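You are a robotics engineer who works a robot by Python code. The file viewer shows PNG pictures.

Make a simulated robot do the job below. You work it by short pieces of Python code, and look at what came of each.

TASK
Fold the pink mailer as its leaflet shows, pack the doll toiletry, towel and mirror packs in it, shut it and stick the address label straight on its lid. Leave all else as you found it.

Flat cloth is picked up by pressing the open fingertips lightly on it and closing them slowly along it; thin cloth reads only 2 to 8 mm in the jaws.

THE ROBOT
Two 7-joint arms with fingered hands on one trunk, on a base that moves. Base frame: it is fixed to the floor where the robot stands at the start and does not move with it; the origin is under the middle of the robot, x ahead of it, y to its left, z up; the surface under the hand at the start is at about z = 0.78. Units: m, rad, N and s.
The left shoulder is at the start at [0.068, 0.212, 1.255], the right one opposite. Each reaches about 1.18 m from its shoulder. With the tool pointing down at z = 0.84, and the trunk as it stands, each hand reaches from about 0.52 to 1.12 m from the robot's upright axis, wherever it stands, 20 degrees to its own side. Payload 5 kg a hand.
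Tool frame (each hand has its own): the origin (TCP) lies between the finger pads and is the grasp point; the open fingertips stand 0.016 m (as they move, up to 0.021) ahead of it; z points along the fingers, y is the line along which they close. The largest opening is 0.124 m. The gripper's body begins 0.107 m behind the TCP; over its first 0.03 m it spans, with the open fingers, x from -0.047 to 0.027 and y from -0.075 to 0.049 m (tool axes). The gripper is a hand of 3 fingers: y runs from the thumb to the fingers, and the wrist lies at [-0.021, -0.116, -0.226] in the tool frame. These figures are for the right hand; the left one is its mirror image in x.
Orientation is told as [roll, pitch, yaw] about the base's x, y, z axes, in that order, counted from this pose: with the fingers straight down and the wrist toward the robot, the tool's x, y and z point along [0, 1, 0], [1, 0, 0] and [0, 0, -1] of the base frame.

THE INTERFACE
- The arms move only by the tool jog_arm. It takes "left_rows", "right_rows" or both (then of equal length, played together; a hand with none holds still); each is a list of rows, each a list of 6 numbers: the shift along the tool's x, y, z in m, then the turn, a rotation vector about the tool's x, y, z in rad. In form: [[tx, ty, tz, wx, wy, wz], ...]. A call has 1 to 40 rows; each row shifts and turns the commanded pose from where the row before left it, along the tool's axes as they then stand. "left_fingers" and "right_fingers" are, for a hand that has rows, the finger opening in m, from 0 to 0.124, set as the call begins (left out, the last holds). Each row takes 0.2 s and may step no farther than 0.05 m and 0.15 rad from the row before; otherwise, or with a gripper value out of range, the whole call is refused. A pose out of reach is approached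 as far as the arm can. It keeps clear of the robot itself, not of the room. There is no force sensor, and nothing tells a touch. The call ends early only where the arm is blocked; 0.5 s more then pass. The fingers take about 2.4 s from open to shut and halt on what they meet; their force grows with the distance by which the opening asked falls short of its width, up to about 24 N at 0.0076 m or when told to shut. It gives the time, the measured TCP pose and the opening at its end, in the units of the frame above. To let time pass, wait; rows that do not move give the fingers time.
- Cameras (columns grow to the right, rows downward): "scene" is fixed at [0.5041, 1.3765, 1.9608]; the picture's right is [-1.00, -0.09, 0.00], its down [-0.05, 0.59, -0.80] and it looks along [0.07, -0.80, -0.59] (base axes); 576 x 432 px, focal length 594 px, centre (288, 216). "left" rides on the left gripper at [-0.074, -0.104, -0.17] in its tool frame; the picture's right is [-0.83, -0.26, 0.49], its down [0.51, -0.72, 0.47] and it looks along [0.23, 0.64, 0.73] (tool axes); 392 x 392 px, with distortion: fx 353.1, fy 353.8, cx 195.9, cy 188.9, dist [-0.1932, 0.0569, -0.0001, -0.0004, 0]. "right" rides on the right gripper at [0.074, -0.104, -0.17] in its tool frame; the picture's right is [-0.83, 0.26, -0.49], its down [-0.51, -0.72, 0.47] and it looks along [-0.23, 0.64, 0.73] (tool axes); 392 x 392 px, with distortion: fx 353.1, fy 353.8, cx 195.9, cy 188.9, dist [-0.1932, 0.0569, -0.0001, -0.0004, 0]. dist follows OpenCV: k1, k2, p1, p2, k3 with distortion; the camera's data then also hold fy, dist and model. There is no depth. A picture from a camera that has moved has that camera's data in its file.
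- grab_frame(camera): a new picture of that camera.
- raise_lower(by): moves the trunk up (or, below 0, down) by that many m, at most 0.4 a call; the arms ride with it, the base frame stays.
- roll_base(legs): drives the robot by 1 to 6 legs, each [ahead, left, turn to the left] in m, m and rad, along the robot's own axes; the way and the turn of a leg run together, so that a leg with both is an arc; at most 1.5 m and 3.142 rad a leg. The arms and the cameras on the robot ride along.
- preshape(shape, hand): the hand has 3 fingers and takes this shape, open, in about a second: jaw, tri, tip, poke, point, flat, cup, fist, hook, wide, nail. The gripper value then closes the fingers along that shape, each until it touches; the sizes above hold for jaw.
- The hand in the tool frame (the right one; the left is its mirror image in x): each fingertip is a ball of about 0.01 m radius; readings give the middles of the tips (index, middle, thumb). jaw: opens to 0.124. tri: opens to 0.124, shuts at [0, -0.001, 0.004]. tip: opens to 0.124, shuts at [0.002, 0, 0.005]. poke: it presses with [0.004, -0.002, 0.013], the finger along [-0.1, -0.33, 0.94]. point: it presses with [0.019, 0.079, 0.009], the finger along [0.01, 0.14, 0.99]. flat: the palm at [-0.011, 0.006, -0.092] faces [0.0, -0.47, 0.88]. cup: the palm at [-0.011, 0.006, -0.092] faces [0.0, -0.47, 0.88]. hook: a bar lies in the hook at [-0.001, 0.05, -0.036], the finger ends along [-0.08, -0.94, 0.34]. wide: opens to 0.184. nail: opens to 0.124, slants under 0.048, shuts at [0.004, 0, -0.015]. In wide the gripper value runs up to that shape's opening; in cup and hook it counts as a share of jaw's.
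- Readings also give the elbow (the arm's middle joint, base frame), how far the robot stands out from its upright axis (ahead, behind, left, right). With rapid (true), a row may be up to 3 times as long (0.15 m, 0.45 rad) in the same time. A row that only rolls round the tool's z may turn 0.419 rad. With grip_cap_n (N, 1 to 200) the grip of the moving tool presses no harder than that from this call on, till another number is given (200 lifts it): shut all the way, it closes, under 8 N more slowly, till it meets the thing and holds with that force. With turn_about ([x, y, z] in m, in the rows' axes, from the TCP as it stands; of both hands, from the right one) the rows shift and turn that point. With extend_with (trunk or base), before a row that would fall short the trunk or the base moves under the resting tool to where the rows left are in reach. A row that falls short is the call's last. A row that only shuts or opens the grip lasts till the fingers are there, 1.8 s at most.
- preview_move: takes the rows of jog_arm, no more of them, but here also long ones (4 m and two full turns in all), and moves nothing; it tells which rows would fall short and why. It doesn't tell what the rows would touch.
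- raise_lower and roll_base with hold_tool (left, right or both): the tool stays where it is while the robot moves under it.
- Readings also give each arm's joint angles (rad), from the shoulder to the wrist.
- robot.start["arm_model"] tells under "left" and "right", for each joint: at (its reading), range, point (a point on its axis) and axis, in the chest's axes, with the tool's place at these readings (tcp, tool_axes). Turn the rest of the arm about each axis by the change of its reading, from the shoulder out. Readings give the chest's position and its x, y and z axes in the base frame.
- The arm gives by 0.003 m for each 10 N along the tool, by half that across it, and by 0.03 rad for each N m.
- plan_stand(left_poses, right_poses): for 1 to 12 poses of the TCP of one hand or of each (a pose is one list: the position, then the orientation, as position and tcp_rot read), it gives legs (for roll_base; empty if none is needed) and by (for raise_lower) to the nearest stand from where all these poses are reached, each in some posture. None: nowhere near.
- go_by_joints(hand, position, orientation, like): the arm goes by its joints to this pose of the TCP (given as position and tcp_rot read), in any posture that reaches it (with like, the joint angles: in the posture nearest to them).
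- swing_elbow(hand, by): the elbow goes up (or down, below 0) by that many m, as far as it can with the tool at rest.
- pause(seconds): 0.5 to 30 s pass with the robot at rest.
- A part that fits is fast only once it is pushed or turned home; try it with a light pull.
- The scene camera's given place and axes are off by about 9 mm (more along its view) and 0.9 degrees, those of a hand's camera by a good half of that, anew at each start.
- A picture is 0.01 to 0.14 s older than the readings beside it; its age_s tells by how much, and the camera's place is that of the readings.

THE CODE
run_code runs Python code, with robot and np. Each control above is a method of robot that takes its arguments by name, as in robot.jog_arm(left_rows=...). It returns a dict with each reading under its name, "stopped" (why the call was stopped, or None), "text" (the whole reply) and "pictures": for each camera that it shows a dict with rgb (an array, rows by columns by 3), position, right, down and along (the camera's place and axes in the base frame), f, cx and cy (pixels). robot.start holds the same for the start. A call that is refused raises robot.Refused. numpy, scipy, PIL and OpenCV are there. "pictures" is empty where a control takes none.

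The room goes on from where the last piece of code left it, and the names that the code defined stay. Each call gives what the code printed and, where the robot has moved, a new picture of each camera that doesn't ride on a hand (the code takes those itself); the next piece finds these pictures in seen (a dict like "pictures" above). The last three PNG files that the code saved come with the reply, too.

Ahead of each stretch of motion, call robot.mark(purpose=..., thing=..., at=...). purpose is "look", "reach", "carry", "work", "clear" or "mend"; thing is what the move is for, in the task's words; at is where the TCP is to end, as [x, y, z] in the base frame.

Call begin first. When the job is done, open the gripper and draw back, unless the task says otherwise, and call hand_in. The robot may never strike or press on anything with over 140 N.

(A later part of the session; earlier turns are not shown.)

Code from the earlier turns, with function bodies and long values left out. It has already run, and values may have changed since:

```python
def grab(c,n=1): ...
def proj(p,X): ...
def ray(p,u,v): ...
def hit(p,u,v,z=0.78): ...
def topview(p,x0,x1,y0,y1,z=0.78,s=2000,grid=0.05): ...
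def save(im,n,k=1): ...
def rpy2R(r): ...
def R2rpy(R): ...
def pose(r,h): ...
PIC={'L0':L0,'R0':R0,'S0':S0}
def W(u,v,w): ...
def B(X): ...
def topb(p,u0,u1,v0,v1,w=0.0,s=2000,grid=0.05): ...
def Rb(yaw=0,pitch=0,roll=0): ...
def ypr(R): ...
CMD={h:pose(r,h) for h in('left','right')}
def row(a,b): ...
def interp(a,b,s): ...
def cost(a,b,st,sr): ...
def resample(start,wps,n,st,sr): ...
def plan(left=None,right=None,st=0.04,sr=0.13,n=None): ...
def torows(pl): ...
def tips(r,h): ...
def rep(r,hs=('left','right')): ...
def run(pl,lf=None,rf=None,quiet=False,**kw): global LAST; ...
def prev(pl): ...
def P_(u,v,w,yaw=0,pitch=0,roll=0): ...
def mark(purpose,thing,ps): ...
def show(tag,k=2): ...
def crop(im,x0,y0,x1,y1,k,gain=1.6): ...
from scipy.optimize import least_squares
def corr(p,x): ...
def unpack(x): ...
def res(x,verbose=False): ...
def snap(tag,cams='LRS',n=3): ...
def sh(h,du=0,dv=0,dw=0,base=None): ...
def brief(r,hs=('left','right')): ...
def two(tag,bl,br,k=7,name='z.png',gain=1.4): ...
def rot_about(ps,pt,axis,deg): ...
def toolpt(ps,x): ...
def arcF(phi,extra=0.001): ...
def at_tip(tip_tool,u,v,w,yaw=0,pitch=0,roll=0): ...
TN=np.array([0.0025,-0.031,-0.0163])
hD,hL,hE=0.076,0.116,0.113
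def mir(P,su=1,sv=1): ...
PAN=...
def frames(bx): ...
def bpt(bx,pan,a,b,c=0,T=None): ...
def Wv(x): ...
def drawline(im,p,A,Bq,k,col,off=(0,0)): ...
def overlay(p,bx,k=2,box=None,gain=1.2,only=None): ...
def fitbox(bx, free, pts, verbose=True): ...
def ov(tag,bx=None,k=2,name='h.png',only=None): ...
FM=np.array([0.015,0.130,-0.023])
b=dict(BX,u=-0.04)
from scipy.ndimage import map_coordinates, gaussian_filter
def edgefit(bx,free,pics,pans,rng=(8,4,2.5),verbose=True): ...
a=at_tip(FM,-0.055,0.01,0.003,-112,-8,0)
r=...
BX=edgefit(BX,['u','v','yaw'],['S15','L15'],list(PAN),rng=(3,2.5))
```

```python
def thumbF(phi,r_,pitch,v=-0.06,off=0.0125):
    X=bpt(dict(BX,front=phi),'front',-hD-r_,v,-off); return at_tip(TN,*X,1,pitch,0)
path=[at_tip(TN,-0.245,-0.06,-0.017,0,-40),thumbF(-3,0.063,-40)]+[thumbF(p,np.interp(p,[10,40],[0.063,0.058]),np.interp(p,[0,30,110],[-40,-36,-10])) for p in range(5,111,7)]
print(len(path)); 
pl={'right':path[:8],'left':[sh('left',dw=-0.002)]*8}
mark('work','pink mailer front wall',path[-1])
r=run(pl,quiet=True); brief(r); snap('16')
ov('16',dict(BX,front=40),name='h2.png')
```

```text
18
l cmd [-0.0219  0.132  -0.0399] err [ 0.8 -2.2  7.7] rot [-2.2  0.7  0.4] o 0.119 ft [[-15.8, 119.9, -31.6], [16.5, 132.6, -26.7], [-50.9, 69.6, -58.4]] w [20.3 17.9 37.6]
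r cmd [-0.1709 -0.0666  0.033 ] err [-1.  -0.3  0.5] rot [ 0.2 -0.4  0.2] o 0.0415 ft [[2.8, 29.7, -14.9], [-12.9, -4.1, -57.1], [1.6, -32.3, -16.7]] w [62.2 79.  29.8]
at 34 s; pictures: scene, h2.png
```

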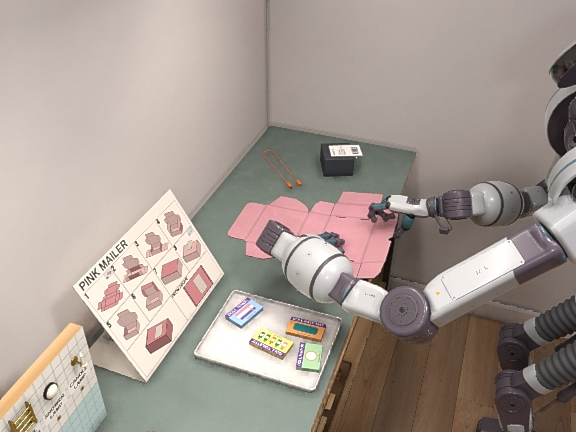

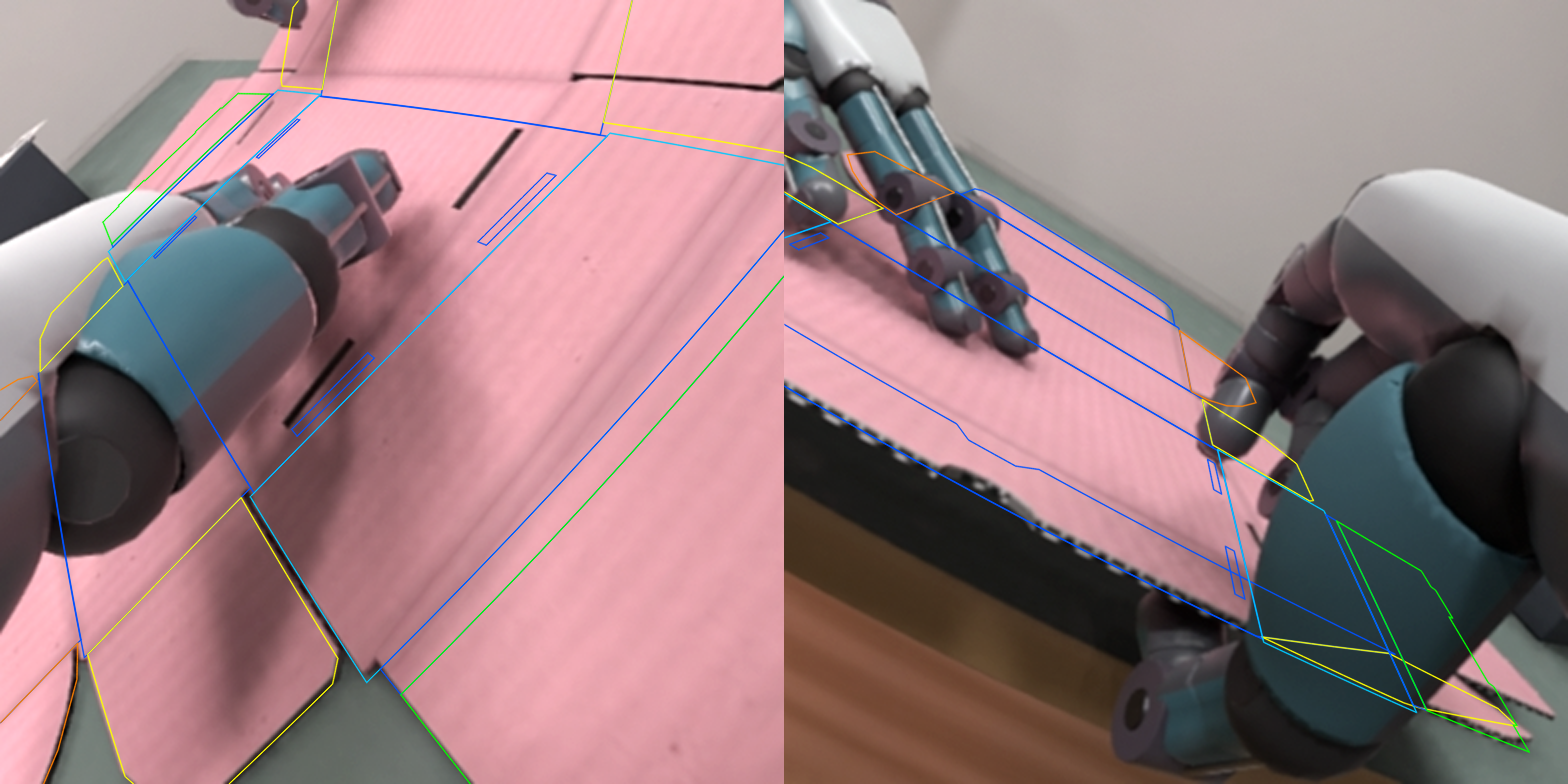

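```python
def pk(k,lst,sc=2,off=0): return [(k,n,a,b,(x-off)/sc,y/sc) for n,a,b,x,y in lst]
pts=pk('L16',[('base',-0.0783,0.1136,573,77),('base',-0.056,0.1093,520,130),('base',-0.024,0.1093,457,207),('base',0.024,0.1093,352,341),('base',0.056,0.1093,287,425),('base',0.0783,0.1136,247,495),('base',-0.0783,-0.1136,297,71),('oL',0.0775,0.191,364,674)])
pts+=pk('R16',[('front',-0.1495,0.01,947,466),('front',-0.1495,-0.01,1030,515),('front',-0.1495,-0.065,1247,617)][:2],off=784)
b=fitbox(dict(BX,front=20,pitch=7,w=0.008),['u','v','w','yaw','pitch','roll','front'],pts)
b['back']=b['pitch']; ov('16',b); save(overlay(PIC['S16'],b,5,(190,160,420,310),1.0),'z.png')
```

```text
{'u': -0.0773, 'v': -0.0031, 'w': 0.0096, 'yaw': 1.6193, 'pitch': 7.8343, 'roll': 0.6629, 'front': 10.9078} res [-0.1 -0.3  0.2 -0.3 -0.7  1.9  1.2 -0.9 -0.1  0.5 -0.9 -1.1  1.2 -0.2  0.3  1.5 -0.5  0.4  1.7 -0.2]
at 34 s; pictures: h.png, z.png
```

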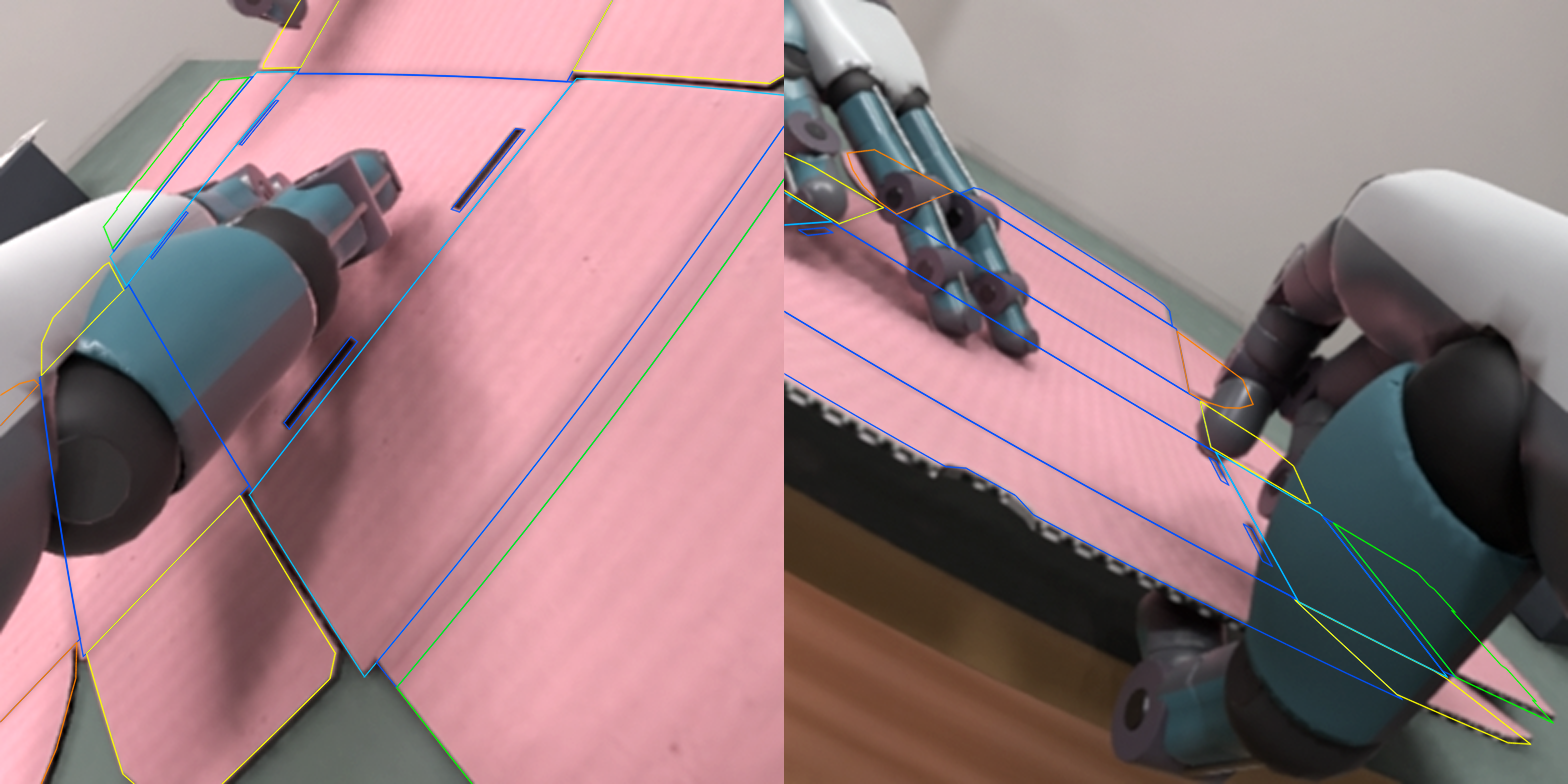

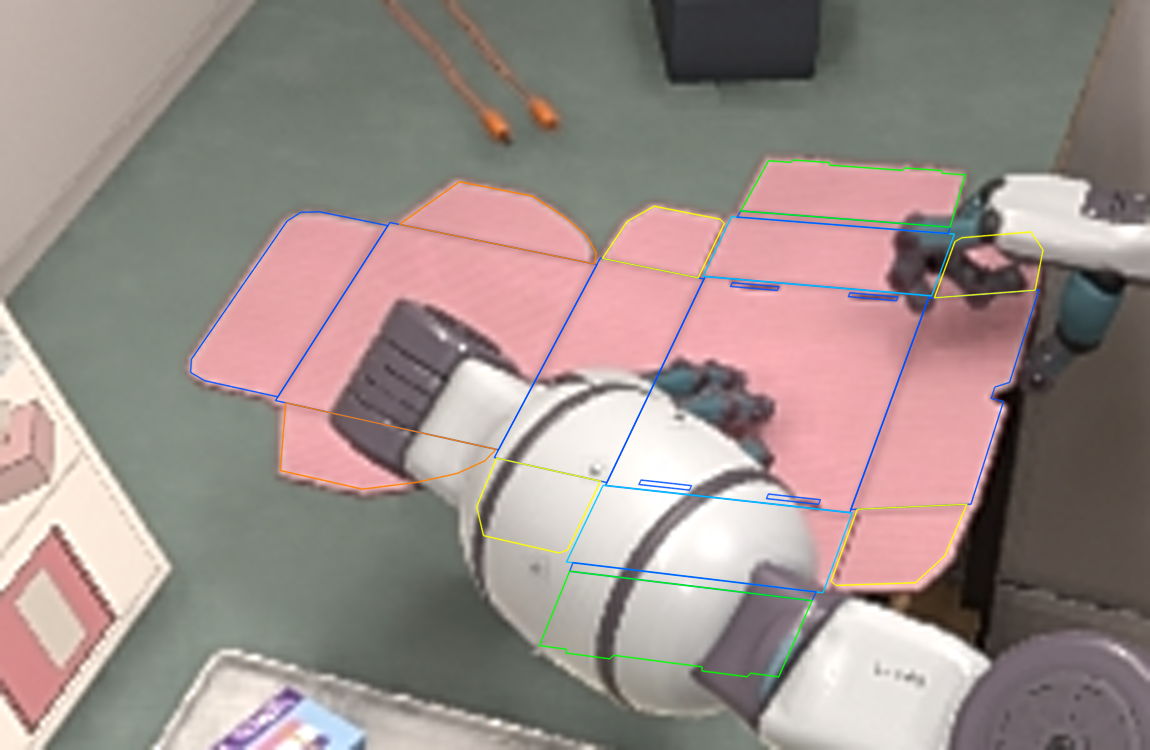

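```python
r=run(plan(left=[sh('left',dw=-0.012)],n=3),quiet=True); brief(r); snap('17')
ov('17',dict(BX,front=40))
```

```text
l cmd [-0.0219  0.132  -0.0519] err [-0.1 -3.  12.4] rot [-4.   1.1  0.6] o 0.0001 ft [[-17.5, 119.8, -32.3], [15.0, 133.0, -26.3], [-50.9, 69.6, -58.4]] w [17.  14.2 31.8]
r cmd [-0.1709 -0.0666  0.033 ] err [-0.2  0.7  0.5] rot [ 0.  -0.2 -0.1] o 0.0408 ft [[2.8, 29.7, -14.9], [-12.9, -4.1, -57.1], [1.6, -32.3, -16.7]] w [62.2 79.2 29.9]
at 36 s; pictures: scene, h.png
```

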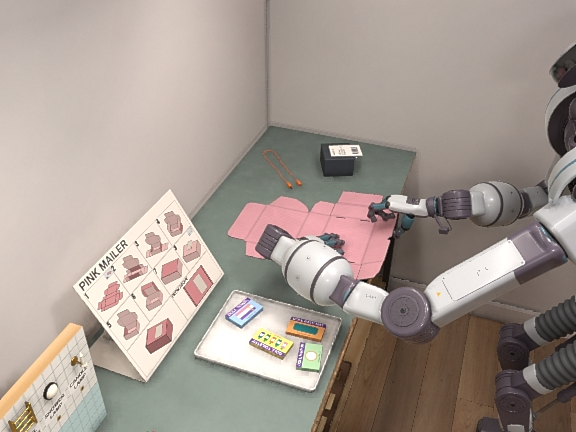

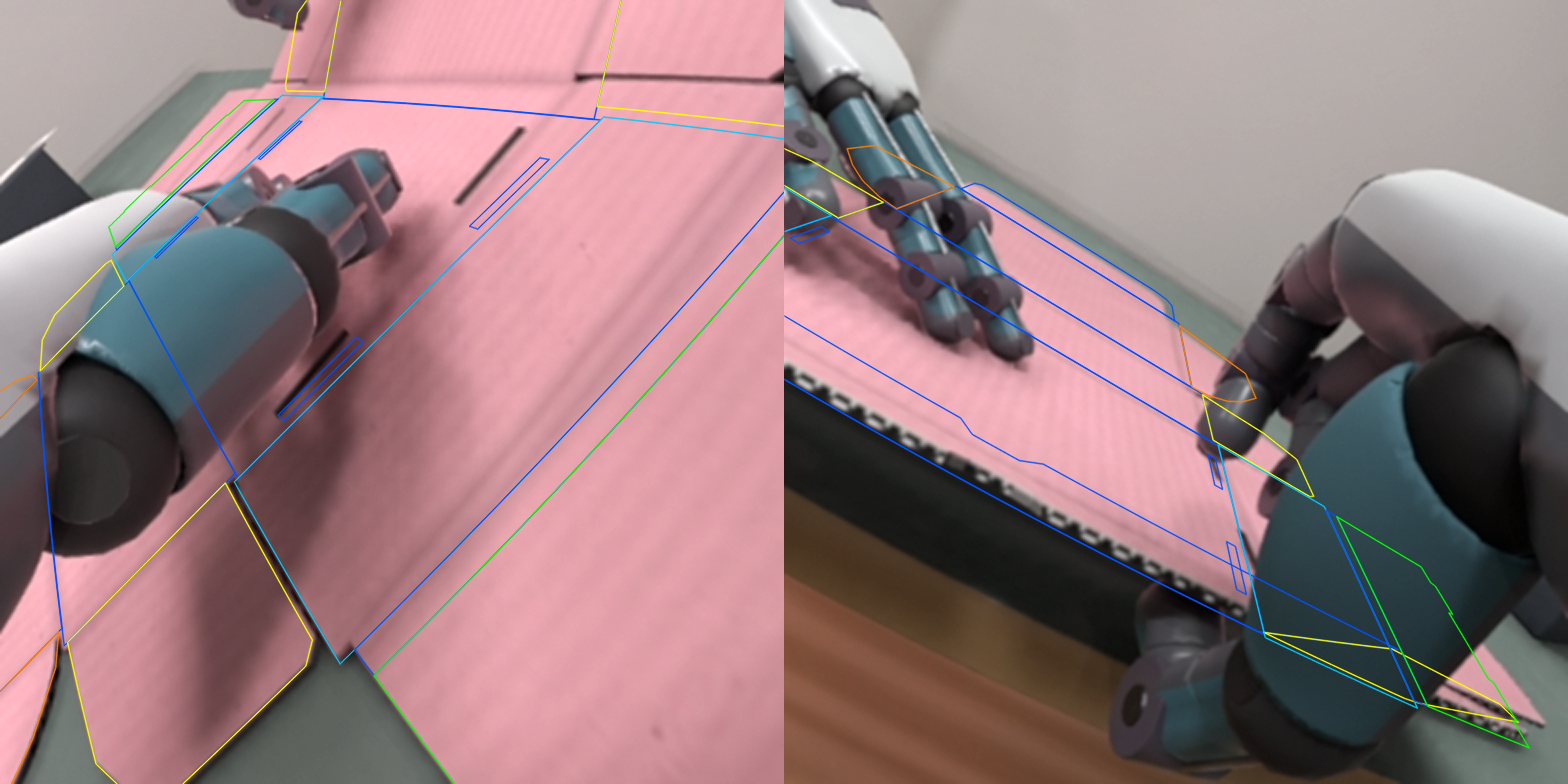

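```python
pts=pk('L17',[('base',-0.0783,0.1136,576,78),('base',-0.056,0.1093,522,129),('base',-0.024,0.1093,458,203),('base',0.024,0.1093,346,332),('base',0.056,0.1093,278,413),('base',0.0783,0.1136,230,478),('base',-0.0783,-0.1136,305,80),('oL',0.0775,0.191,339,657)])
pts+=pk('R17',[('front',-0.1495,0.01,945,452),('front',-0.1495,-0.01,1030,500)],off=784)
b=fitbox(dict(BX,front=20,pitch=7,w=0.008),['u','v','w','yaw','pitch','roll','front'],pts)
L=CMD['left']
r=run({'right':path[8:14],'left':[sh('left',dw=-0.001*i,base=L) for i in range(1,7)]},quiet=True); brief(r); snap('18')
ov('18',dict(BX,front=82))
```

```text
{'u': -0.0782, 'v': -0.0027, 'w': 0.0072, 'yaw': 1.2018, 'pitch': 5.3341, 'roll': 0.0306, 'front': 18.6211} res [ 1.  -0.2  0.9 -0.7 -1.1  1.   1.1 -1.6 -1.3  0.2 -0.2  0.6  2.3 -1.4 -0.1  2.5  0.1  0.3  1.5  0.2]
l cmd [-0.0219  0.132  -0.0579] err [ 0.5 -5.4 14.3] rot [-4.4  1.   0.3] o 0.0001 ft [[-15.5, 118.0, -30.0], [15.4, 131.7, -26.0], [-50.9, 69.6, -58.4]] w [11.  10.5 27.8]
r cmd [-0.1392 -0.0659  0.0526] err [-3.9  0.5  0.3] rot [-0.1 -0.3 -0.1] o 0.0406 ft [[2.8, 29.7, -14.9], [-12.9, -4.1, -57.1], [3.5, -29.7, -17.0]] w [ 76.8 105.4  59. ]
at 37 s; pictures: scene, h.png
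```

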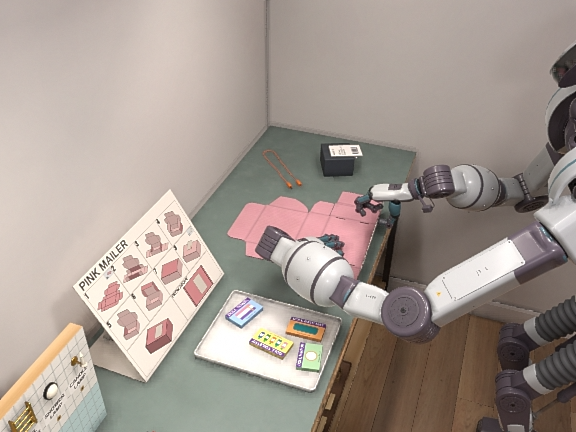

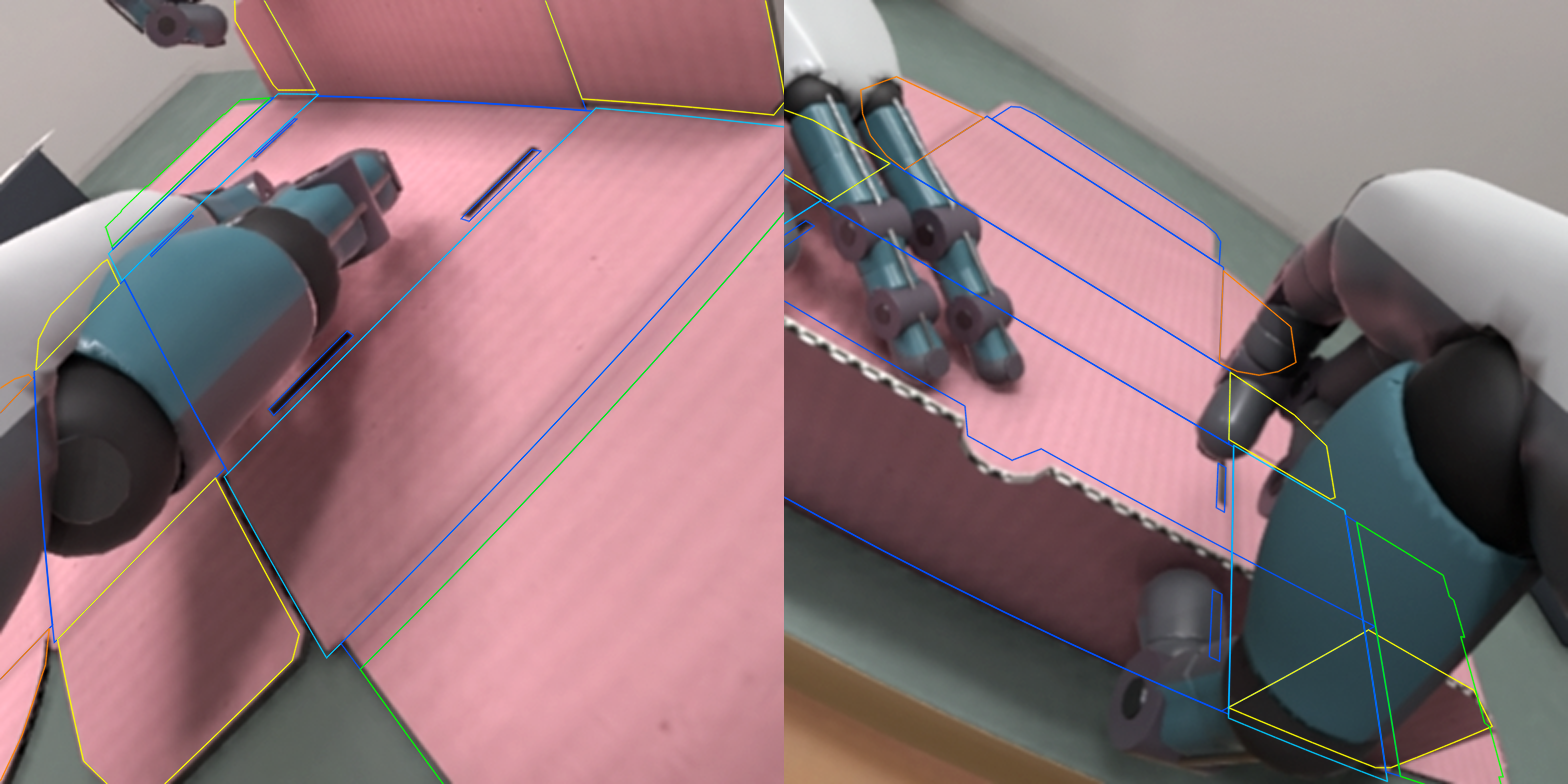

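```python
r=run({'right':[thumbF(p,0.058,np.interp(p,[0,30,110],[-40,-36,-10])) for p in (90,98,106,114,121)]},quiet=True); brief(r); snap('19')
r=run({'right':[thumbF(p,0.056,-12) for p in (110,97,84,72)]},quiet=True); brief(r); snap('20')
ov('19',dict(BX,front=115),name='h2.png'); ov('20',dict(BX,front=90))
```

```text
l cmd [-0.0219  0.132  -0.0579] err [ 0.5 -5.1 14.2] rot [-4.5  0.9  0.3] o 0.0001 ft [[-15.5, 118.0, -30.0], [15.4, 131.7, -26.0], [-50.9, 69.6, -58.4]] w [10.9 10.4 27.7]
r cmd [-0.1008 -0.0651  0.0477] err [-3.4  0.6  2.5] rot [ 0.2 -0.   0. ] o 0.0406 ft [[2.8, 29.7, -14.9], [-12.9, -4.1, -57.1], [3.7, -31.7, -17.4]] w [ 70.1 105.7  61.8]
l cmd [-0.0219  0.132  -0.0579] err [ 0.7 -5.5 14.3] rot [-4.5  0.9  0.3] o 0.0001 ft [[-15.9, 118.7, -30.3], [15.8, 131.3, -25.4], [-50.9, 69.6, -58.4]] w [11.4  9.8 27.8]
r cmd [-0.1488 -0.0661  0.0421] err [0.3 0.4 1. ] rot [0.1 0.  0.2] o 0.041 ft [[2.8, 29.7, -14.9], [-12.9, -4.1, -57.1], [3.7, -31.7, -17.4]] w [63.8 98.1 53.5]
at 41 s; pictures: scene, h2.png, h.png
```

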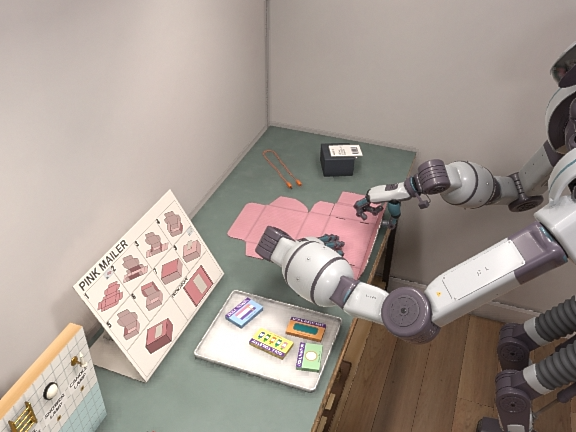

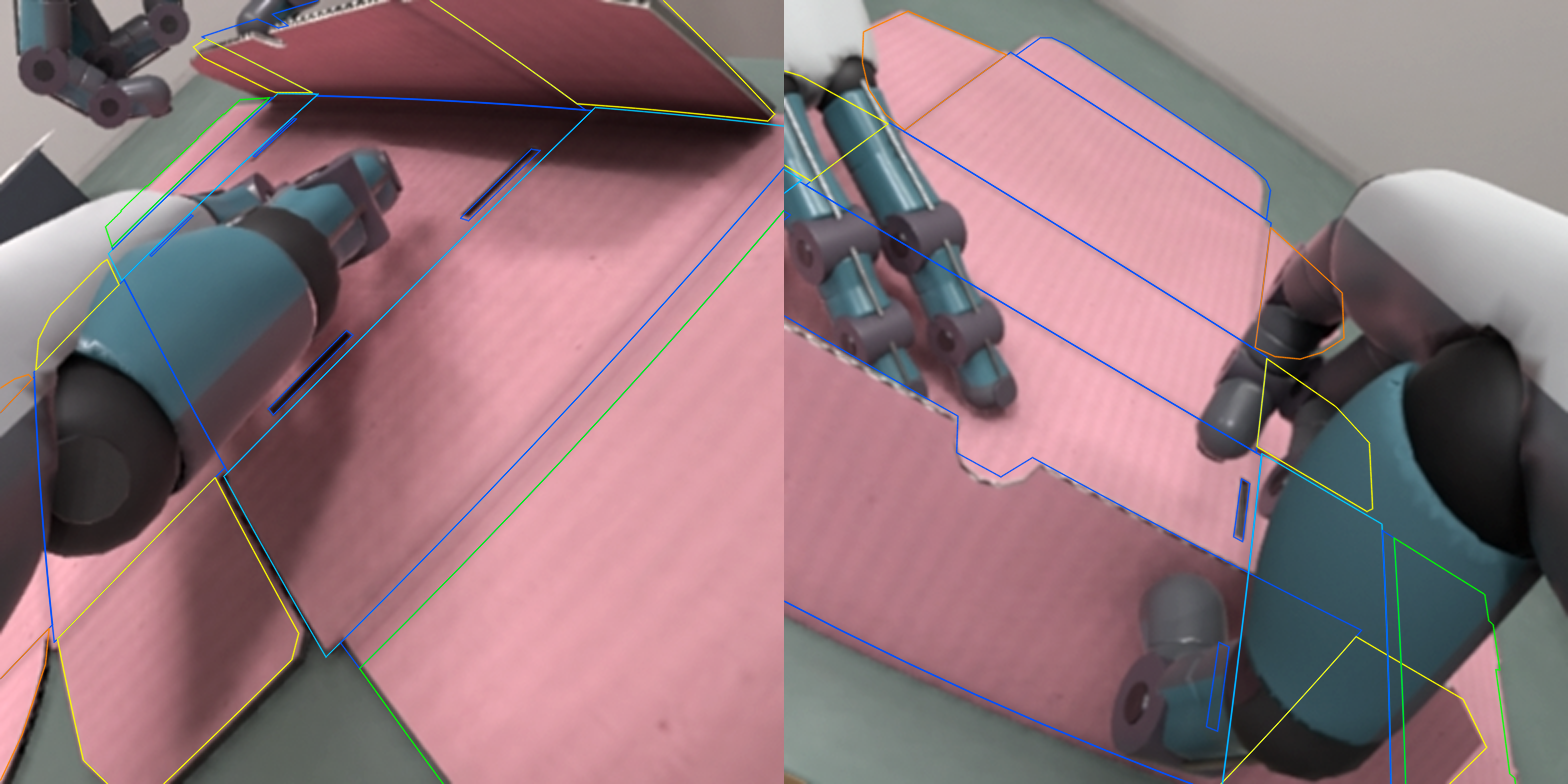

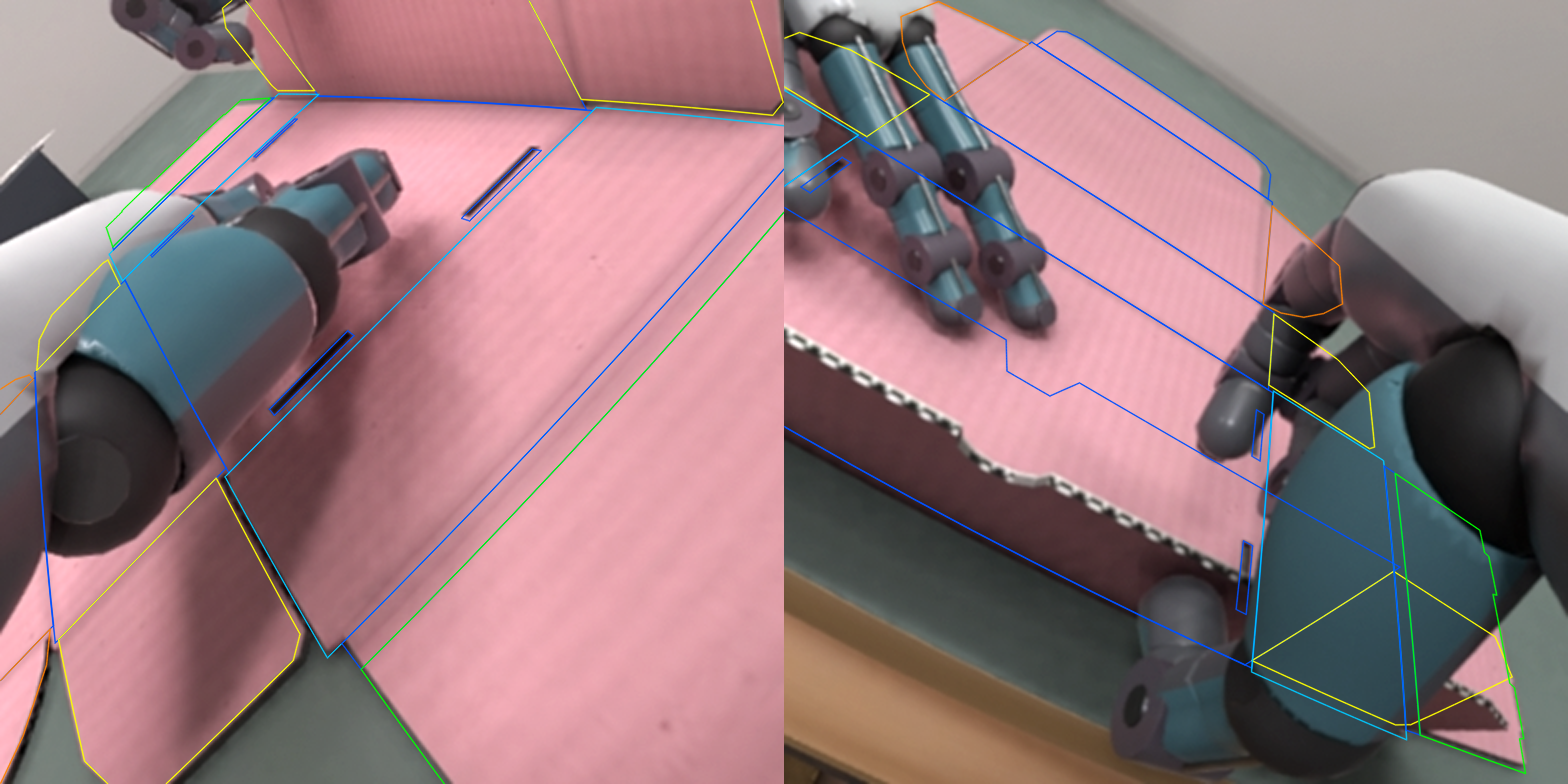

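```python
def frontfit(tag,x1,y1,x2,y2):
    return fitbox(dict(BX,front=70),['front'],pk('R'+tag,[('front',-0.1495,0.01,x1,y1),('front',-0.1495,-0.01,x2,y2)],off=784))
frontfit('18',960,422,1052,470);frontfit('19',957,420,1040,467);frontfit('20',957,430,1050,480)
r=run({'right':[thumbF(p,0.056,-18) for p in (62,52,44)]},quiet=True); brief(r); snap('21')
ov('21',dict(BX,front=60))
```

```text
{'front': 77.8693} res [-2.1 -0.  -8.9 -2.3]
{'front': 112.8694} res [-0.8  0.3 -4.5 -2.1]
{'front': 68.3006} res [-1.6 -0.1 -6.7 -2.1]
l cmd [-0.0219  0.132  -0.0579] err [ 0.8 -5.5 14.4] rot [-4.6  0.9  0.3] o 0.1189 ft [[-15.9, 118.7, -30.3], [15.3, 131.2, -24.1], [-50.9, 69.6, -58.4]] w [11.7  8.9 27.9]
r cmd [-0.1678 -0.0665  0.0262] err [-0.7 -0.4  1.2] rot [-0.1 -0.2  0. ] o 0.0409 ft [[2.8, 29.7, -14.9], [-12.9, -4.1, -57.1], [1.8, -30.5, -17.7]] w [50.8 80.4 34.7]
at 42 s; pictures: scene, h.png
```

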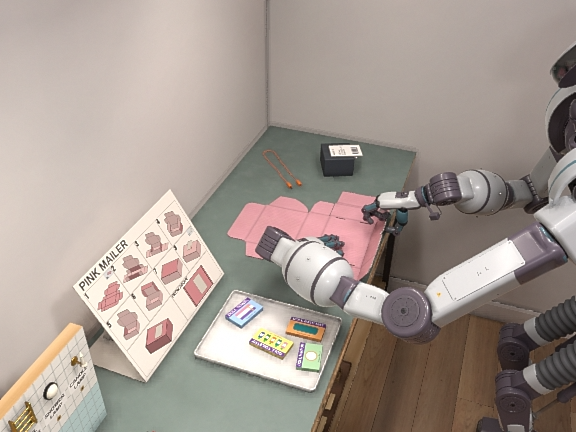

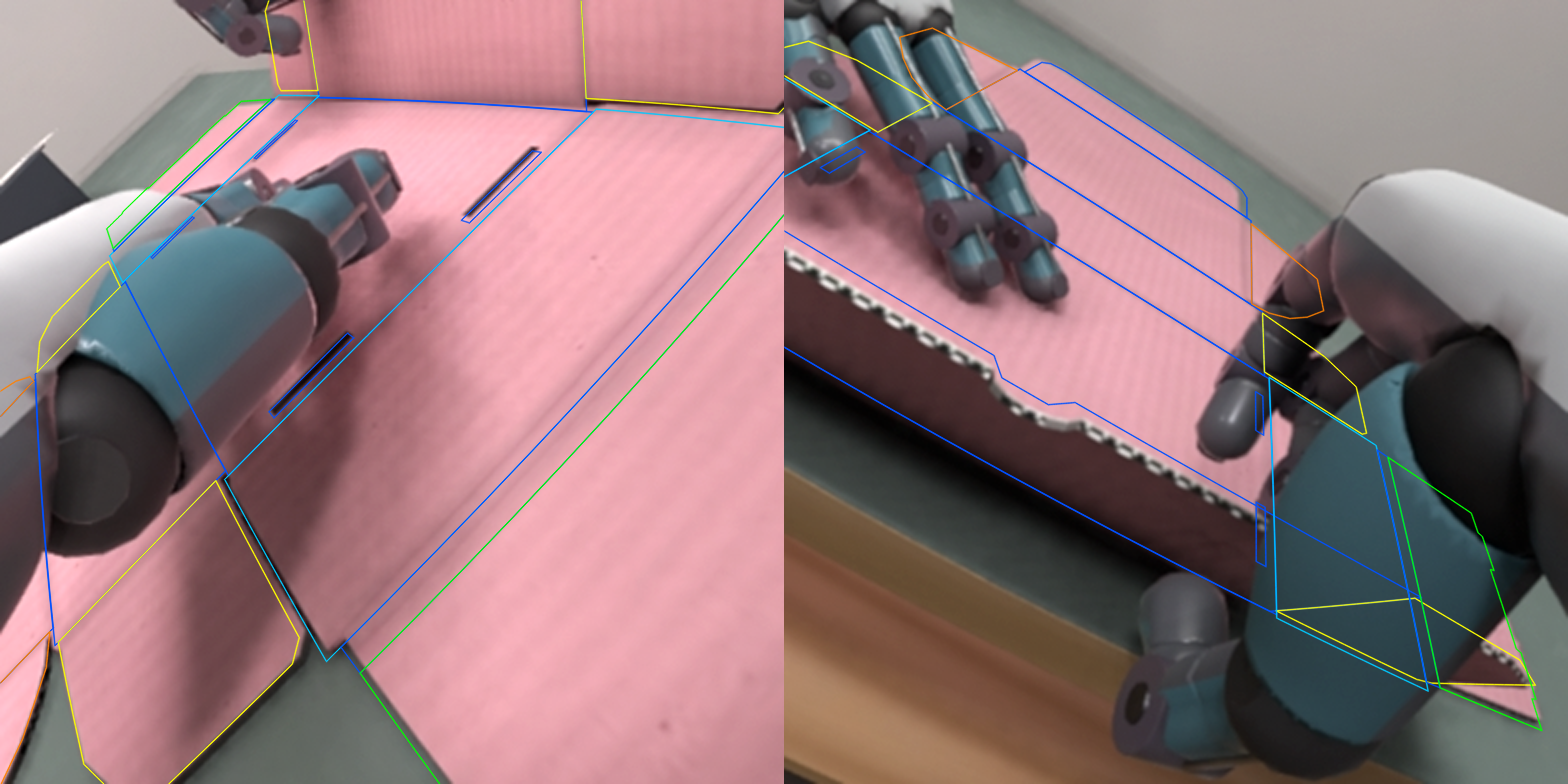

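```python
frontfit('21',992,378,1083,427)
mark('work','pink mailer front wall',thumbF(155,0.056,-10))
a=at_tip(FM,-0.018,0.015,-0.003,-112,-8,0)
Lp=[sh('left',dw=0.018),sh('left',du=0.006,dw=0.033),sh('left',du=-0.008,dw=0.024,base=a),sh('left',dw=0.012,base=a),a]
run({'left':Lp},quiet=True)
r=run({'right':[thumbF(p,0.056,np.interp(p,[44,100,160],[-18,-10,-6])) for p in (58,74,90,105,120,133,144,152,157)]},quiet=True); brief(r); snap('22')
r=run({'right':[thumbF(p,0.056,np.interp(p,[44,100,160],[-18,-10,-6])) for p in (145,128,110,92,78,68)]},quiet=True); brief(r); snap('23')
ov('22',dict(BX,front=152),name='h2.png'); ov('23',dict(BX,front=85))
```

```text
{'front': 55.6005} res [-5.4 -0.3 -9.6 -1.2]
l cmd [ 0.0151  0.137  -0.0439] err [-0.6 -1.5  7.7] rot [-2.   0.4  0.3] o 0.0 ft [[-16.1, 119.6, -30.1], [16.0, 130.9, -24.5], [-50.9, 69.6, -58.4]] w [14.2 10.8 33.1]
r cmd [-0.0741 -0.0646  0.0227] err [-2.9  1.6  6.7] rot [0.2 0.1 0.2] o 0.0414 ft [[2.8, 29.7, -14.9], [-13.0, -4.6, -57.0], [1.9, -32.4, -17.1]] w [47.4 85.6 43. ]
l cmd [ 0.0151  0.137  -0.0439] err [ 0.3 -2.3  6.6] rot [-2.1  0.5  0.3] o 0.0 ft [[-16.1, 119.6, -30.1], [14.8, 130.9, -24.0], [-50.9, 69.6, -58.4]] w [13.3  9.5 32.1]
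r cmd [-0.1518 -0.0662  0.0415] err [0.  1.1 1.8] rot [ 0.3 -0.1  0.3] o 0.0405 ft [[2.8, 29.7, -14.9], [-13.0, -4.6, -57.0], [2.7, -30.4, -15.8]] w [65.2 97.2 50.9]
at 48 s; pictures: scene, h2.png, h.png
```

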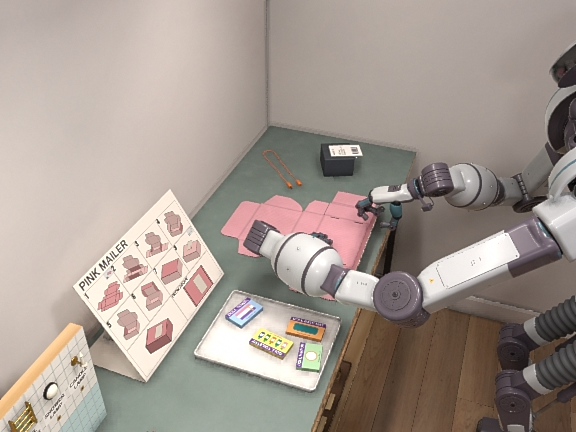

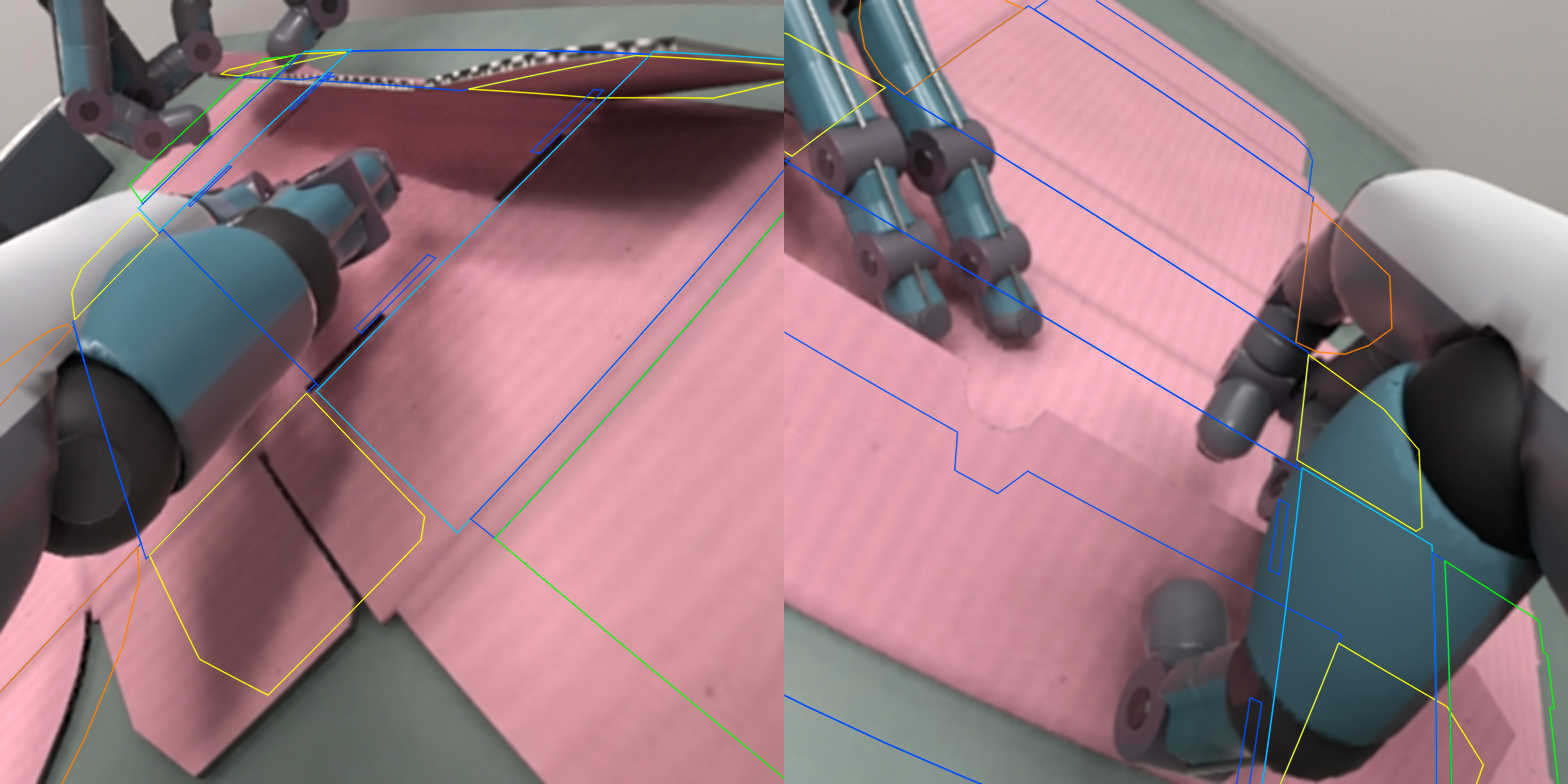

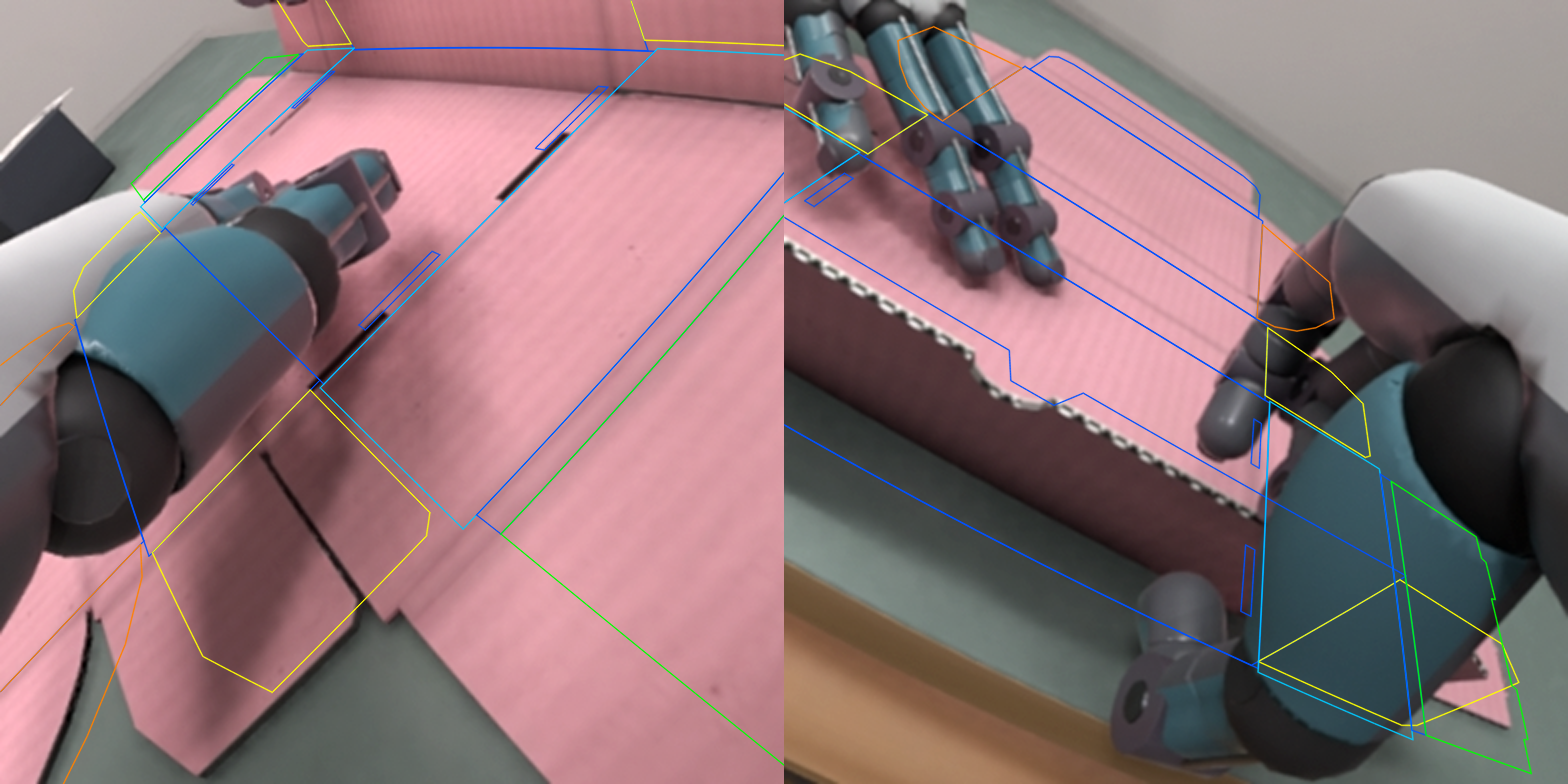

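```python
FLAT=['base','back','lid','tuck','eBL','eBR','wL','wR','oL','bL','iL','oR','bR','iR']
BX=edgefit(dict(BX,u=-0.054,front=60),['u','v','yaw'],['S23'],FLAT,rng=(8,4,2.5)); BX=edgefit(BX,['u','v','yaw'],['S23','L23','R23'],FLAT,rng=(3,2.5))
def frontfit(tag,x1,y1,x2,y2):
    return fitbox(dict(BX,front=90),['front'],pk('R'+tag,[('front',-0.1495,0.0105,x1,y1),('front',-0.1495,-0.0105,x2,y2)],off=784))
b22=frontfit('22',968,360,1046,410); b23=frontfit('23',972,352,1055,402)
ov('22',b22,name='h2.png'); ov('23',b23); save(overlay(PIC['S23'],b23,6,(220,160,420,310),1.0),'z.png')
```

```text
{'u': -0.0529, 'v': 0.0027, 'yaw': 0.5647} n 130 med res 0.29
{'u': -0.0544, 'v': 0.0023, 'yaw': 0.8869} n 271 med res 0.77
{'front': 155.2073} res [ 5.5  1.2 -0.7 -4.6]
{'front': 65.334} res [4.3 2.9 1.  0. ]
at 48 s; pictures: h2.png, h.png, z.png
```

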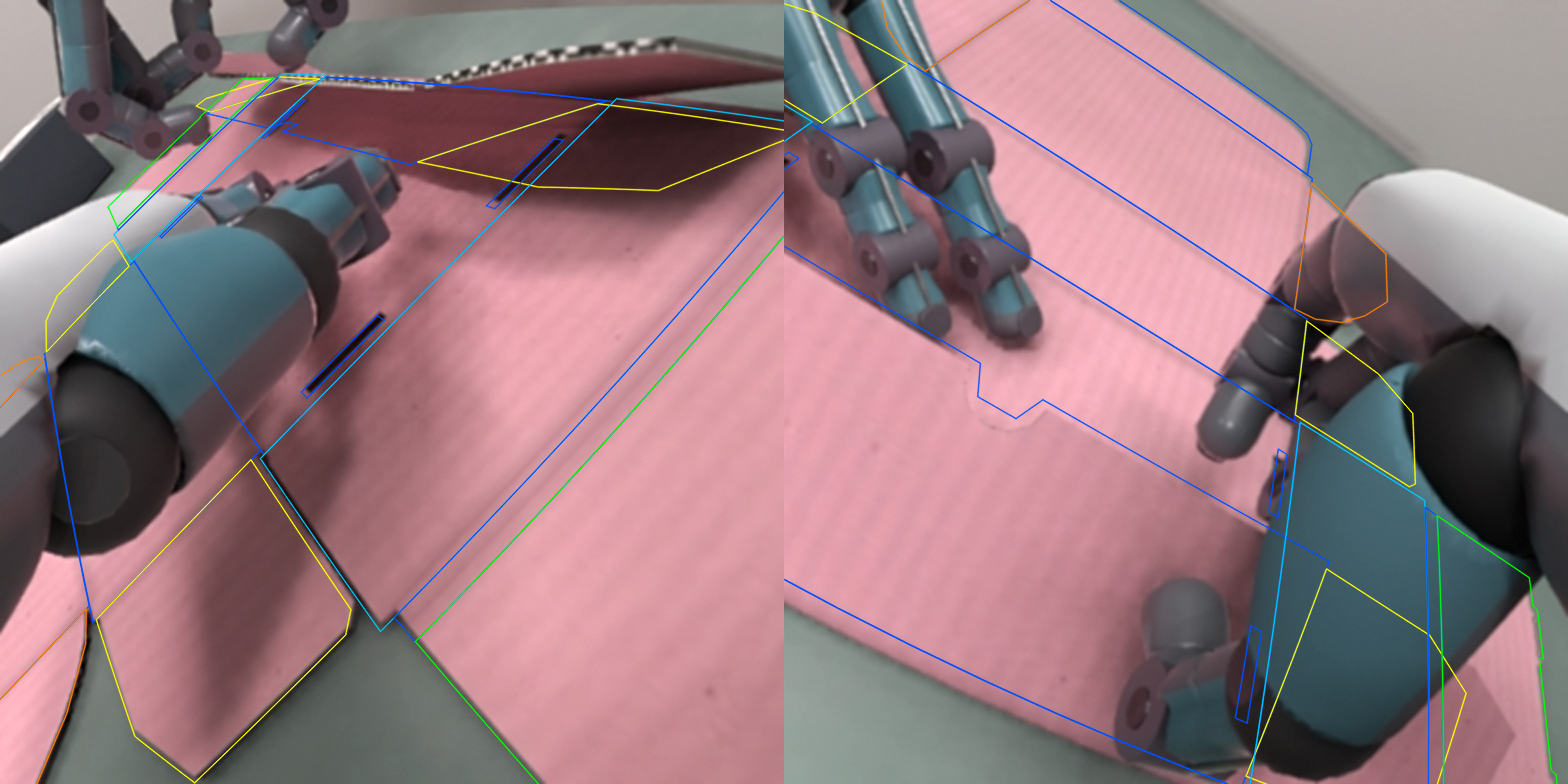

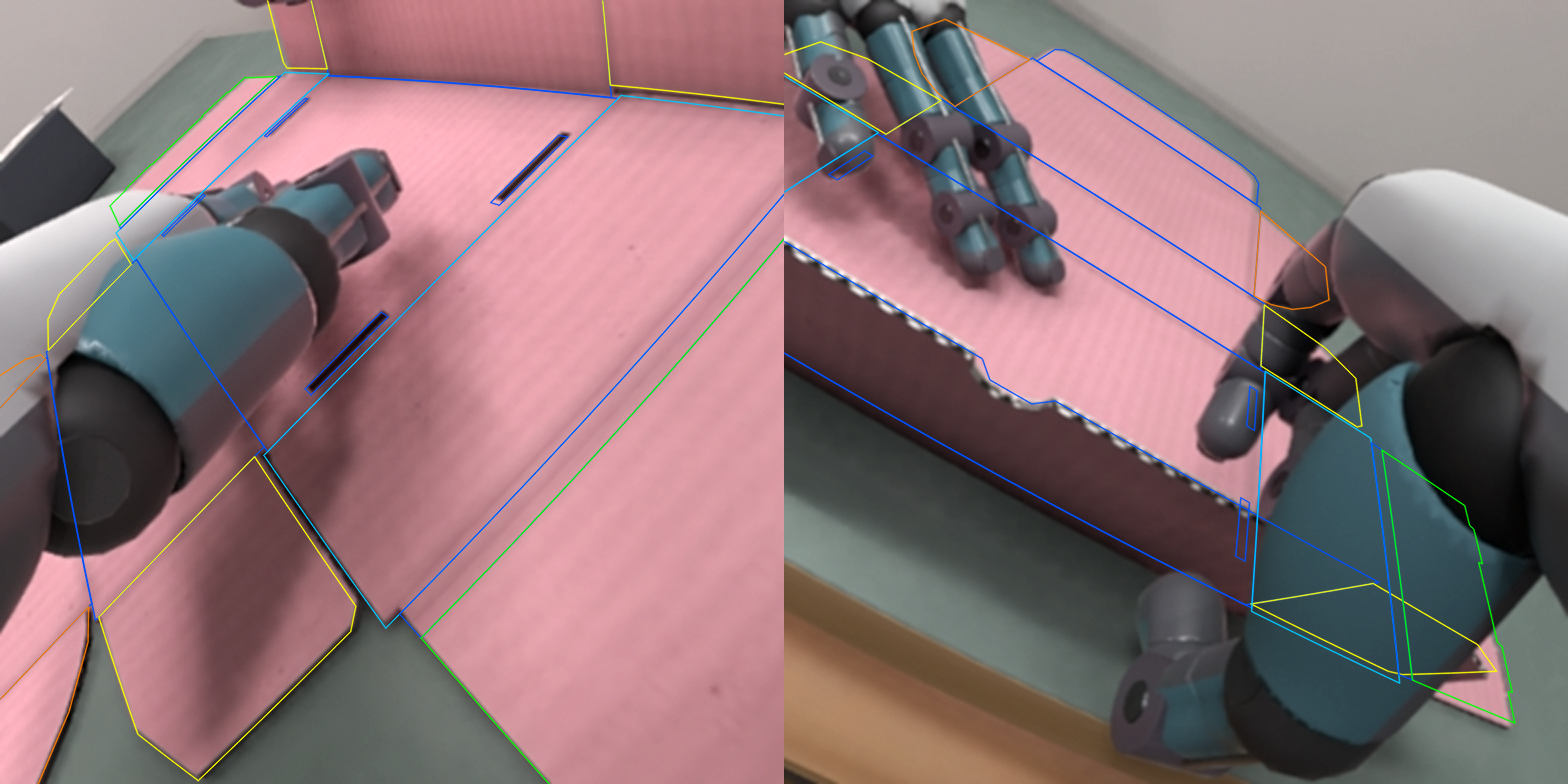

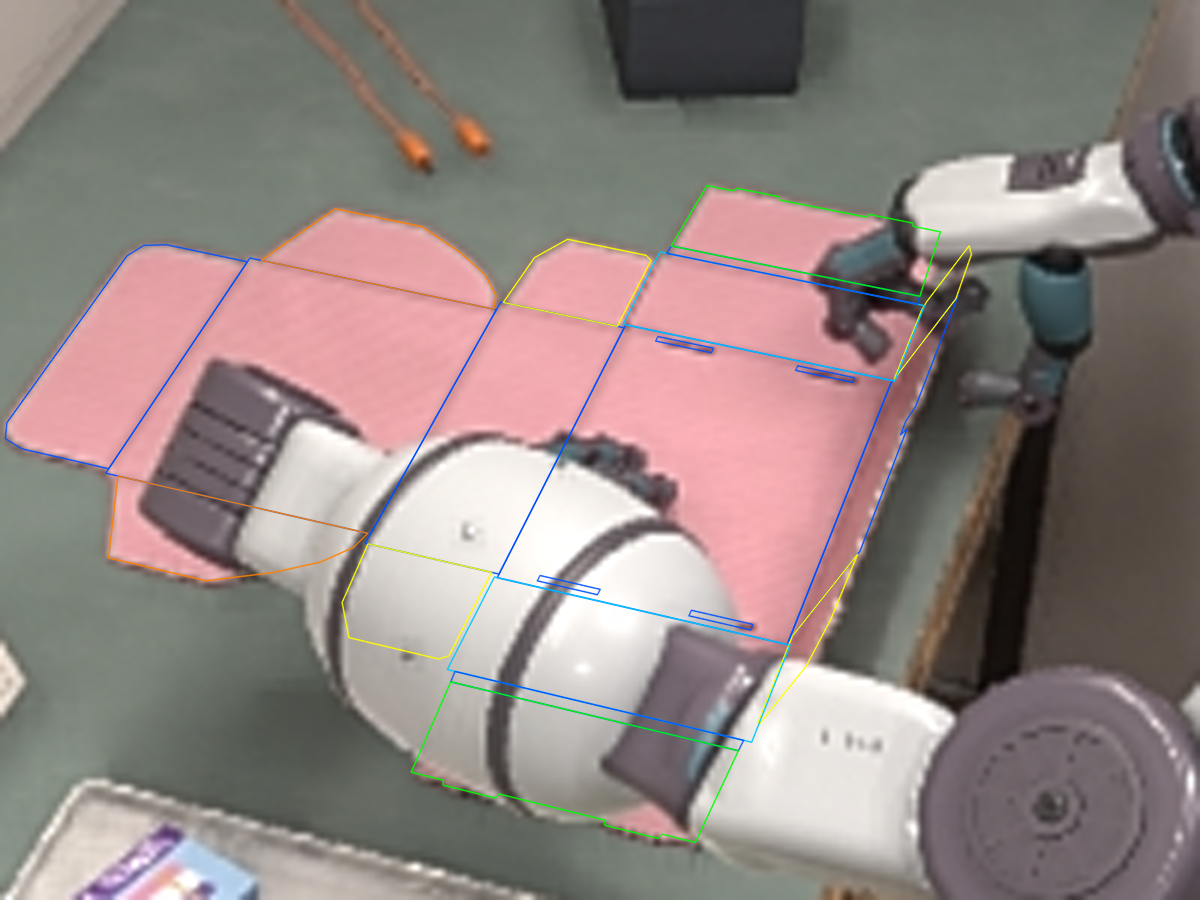

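```python
b=fitbox(dict(BX,front=130),['front','eFL'],pk('L22',[('front',-0.1495,0.113,418,89),('eFL',-0.1313,0.185,675,47)]))
save(np.vstack([overlay(PIC['L22'],b,5,(90,0,392,100),1.3),overlay(PIC['L22'],None,5,(90,0,392,100),1.3)]),'z.png')
```

```text
{'front': 139.2095, 'eFL': -10.271} res [-6.7 -0.4 -3.9  0. ]
at 48 s; pictures: z.png
```

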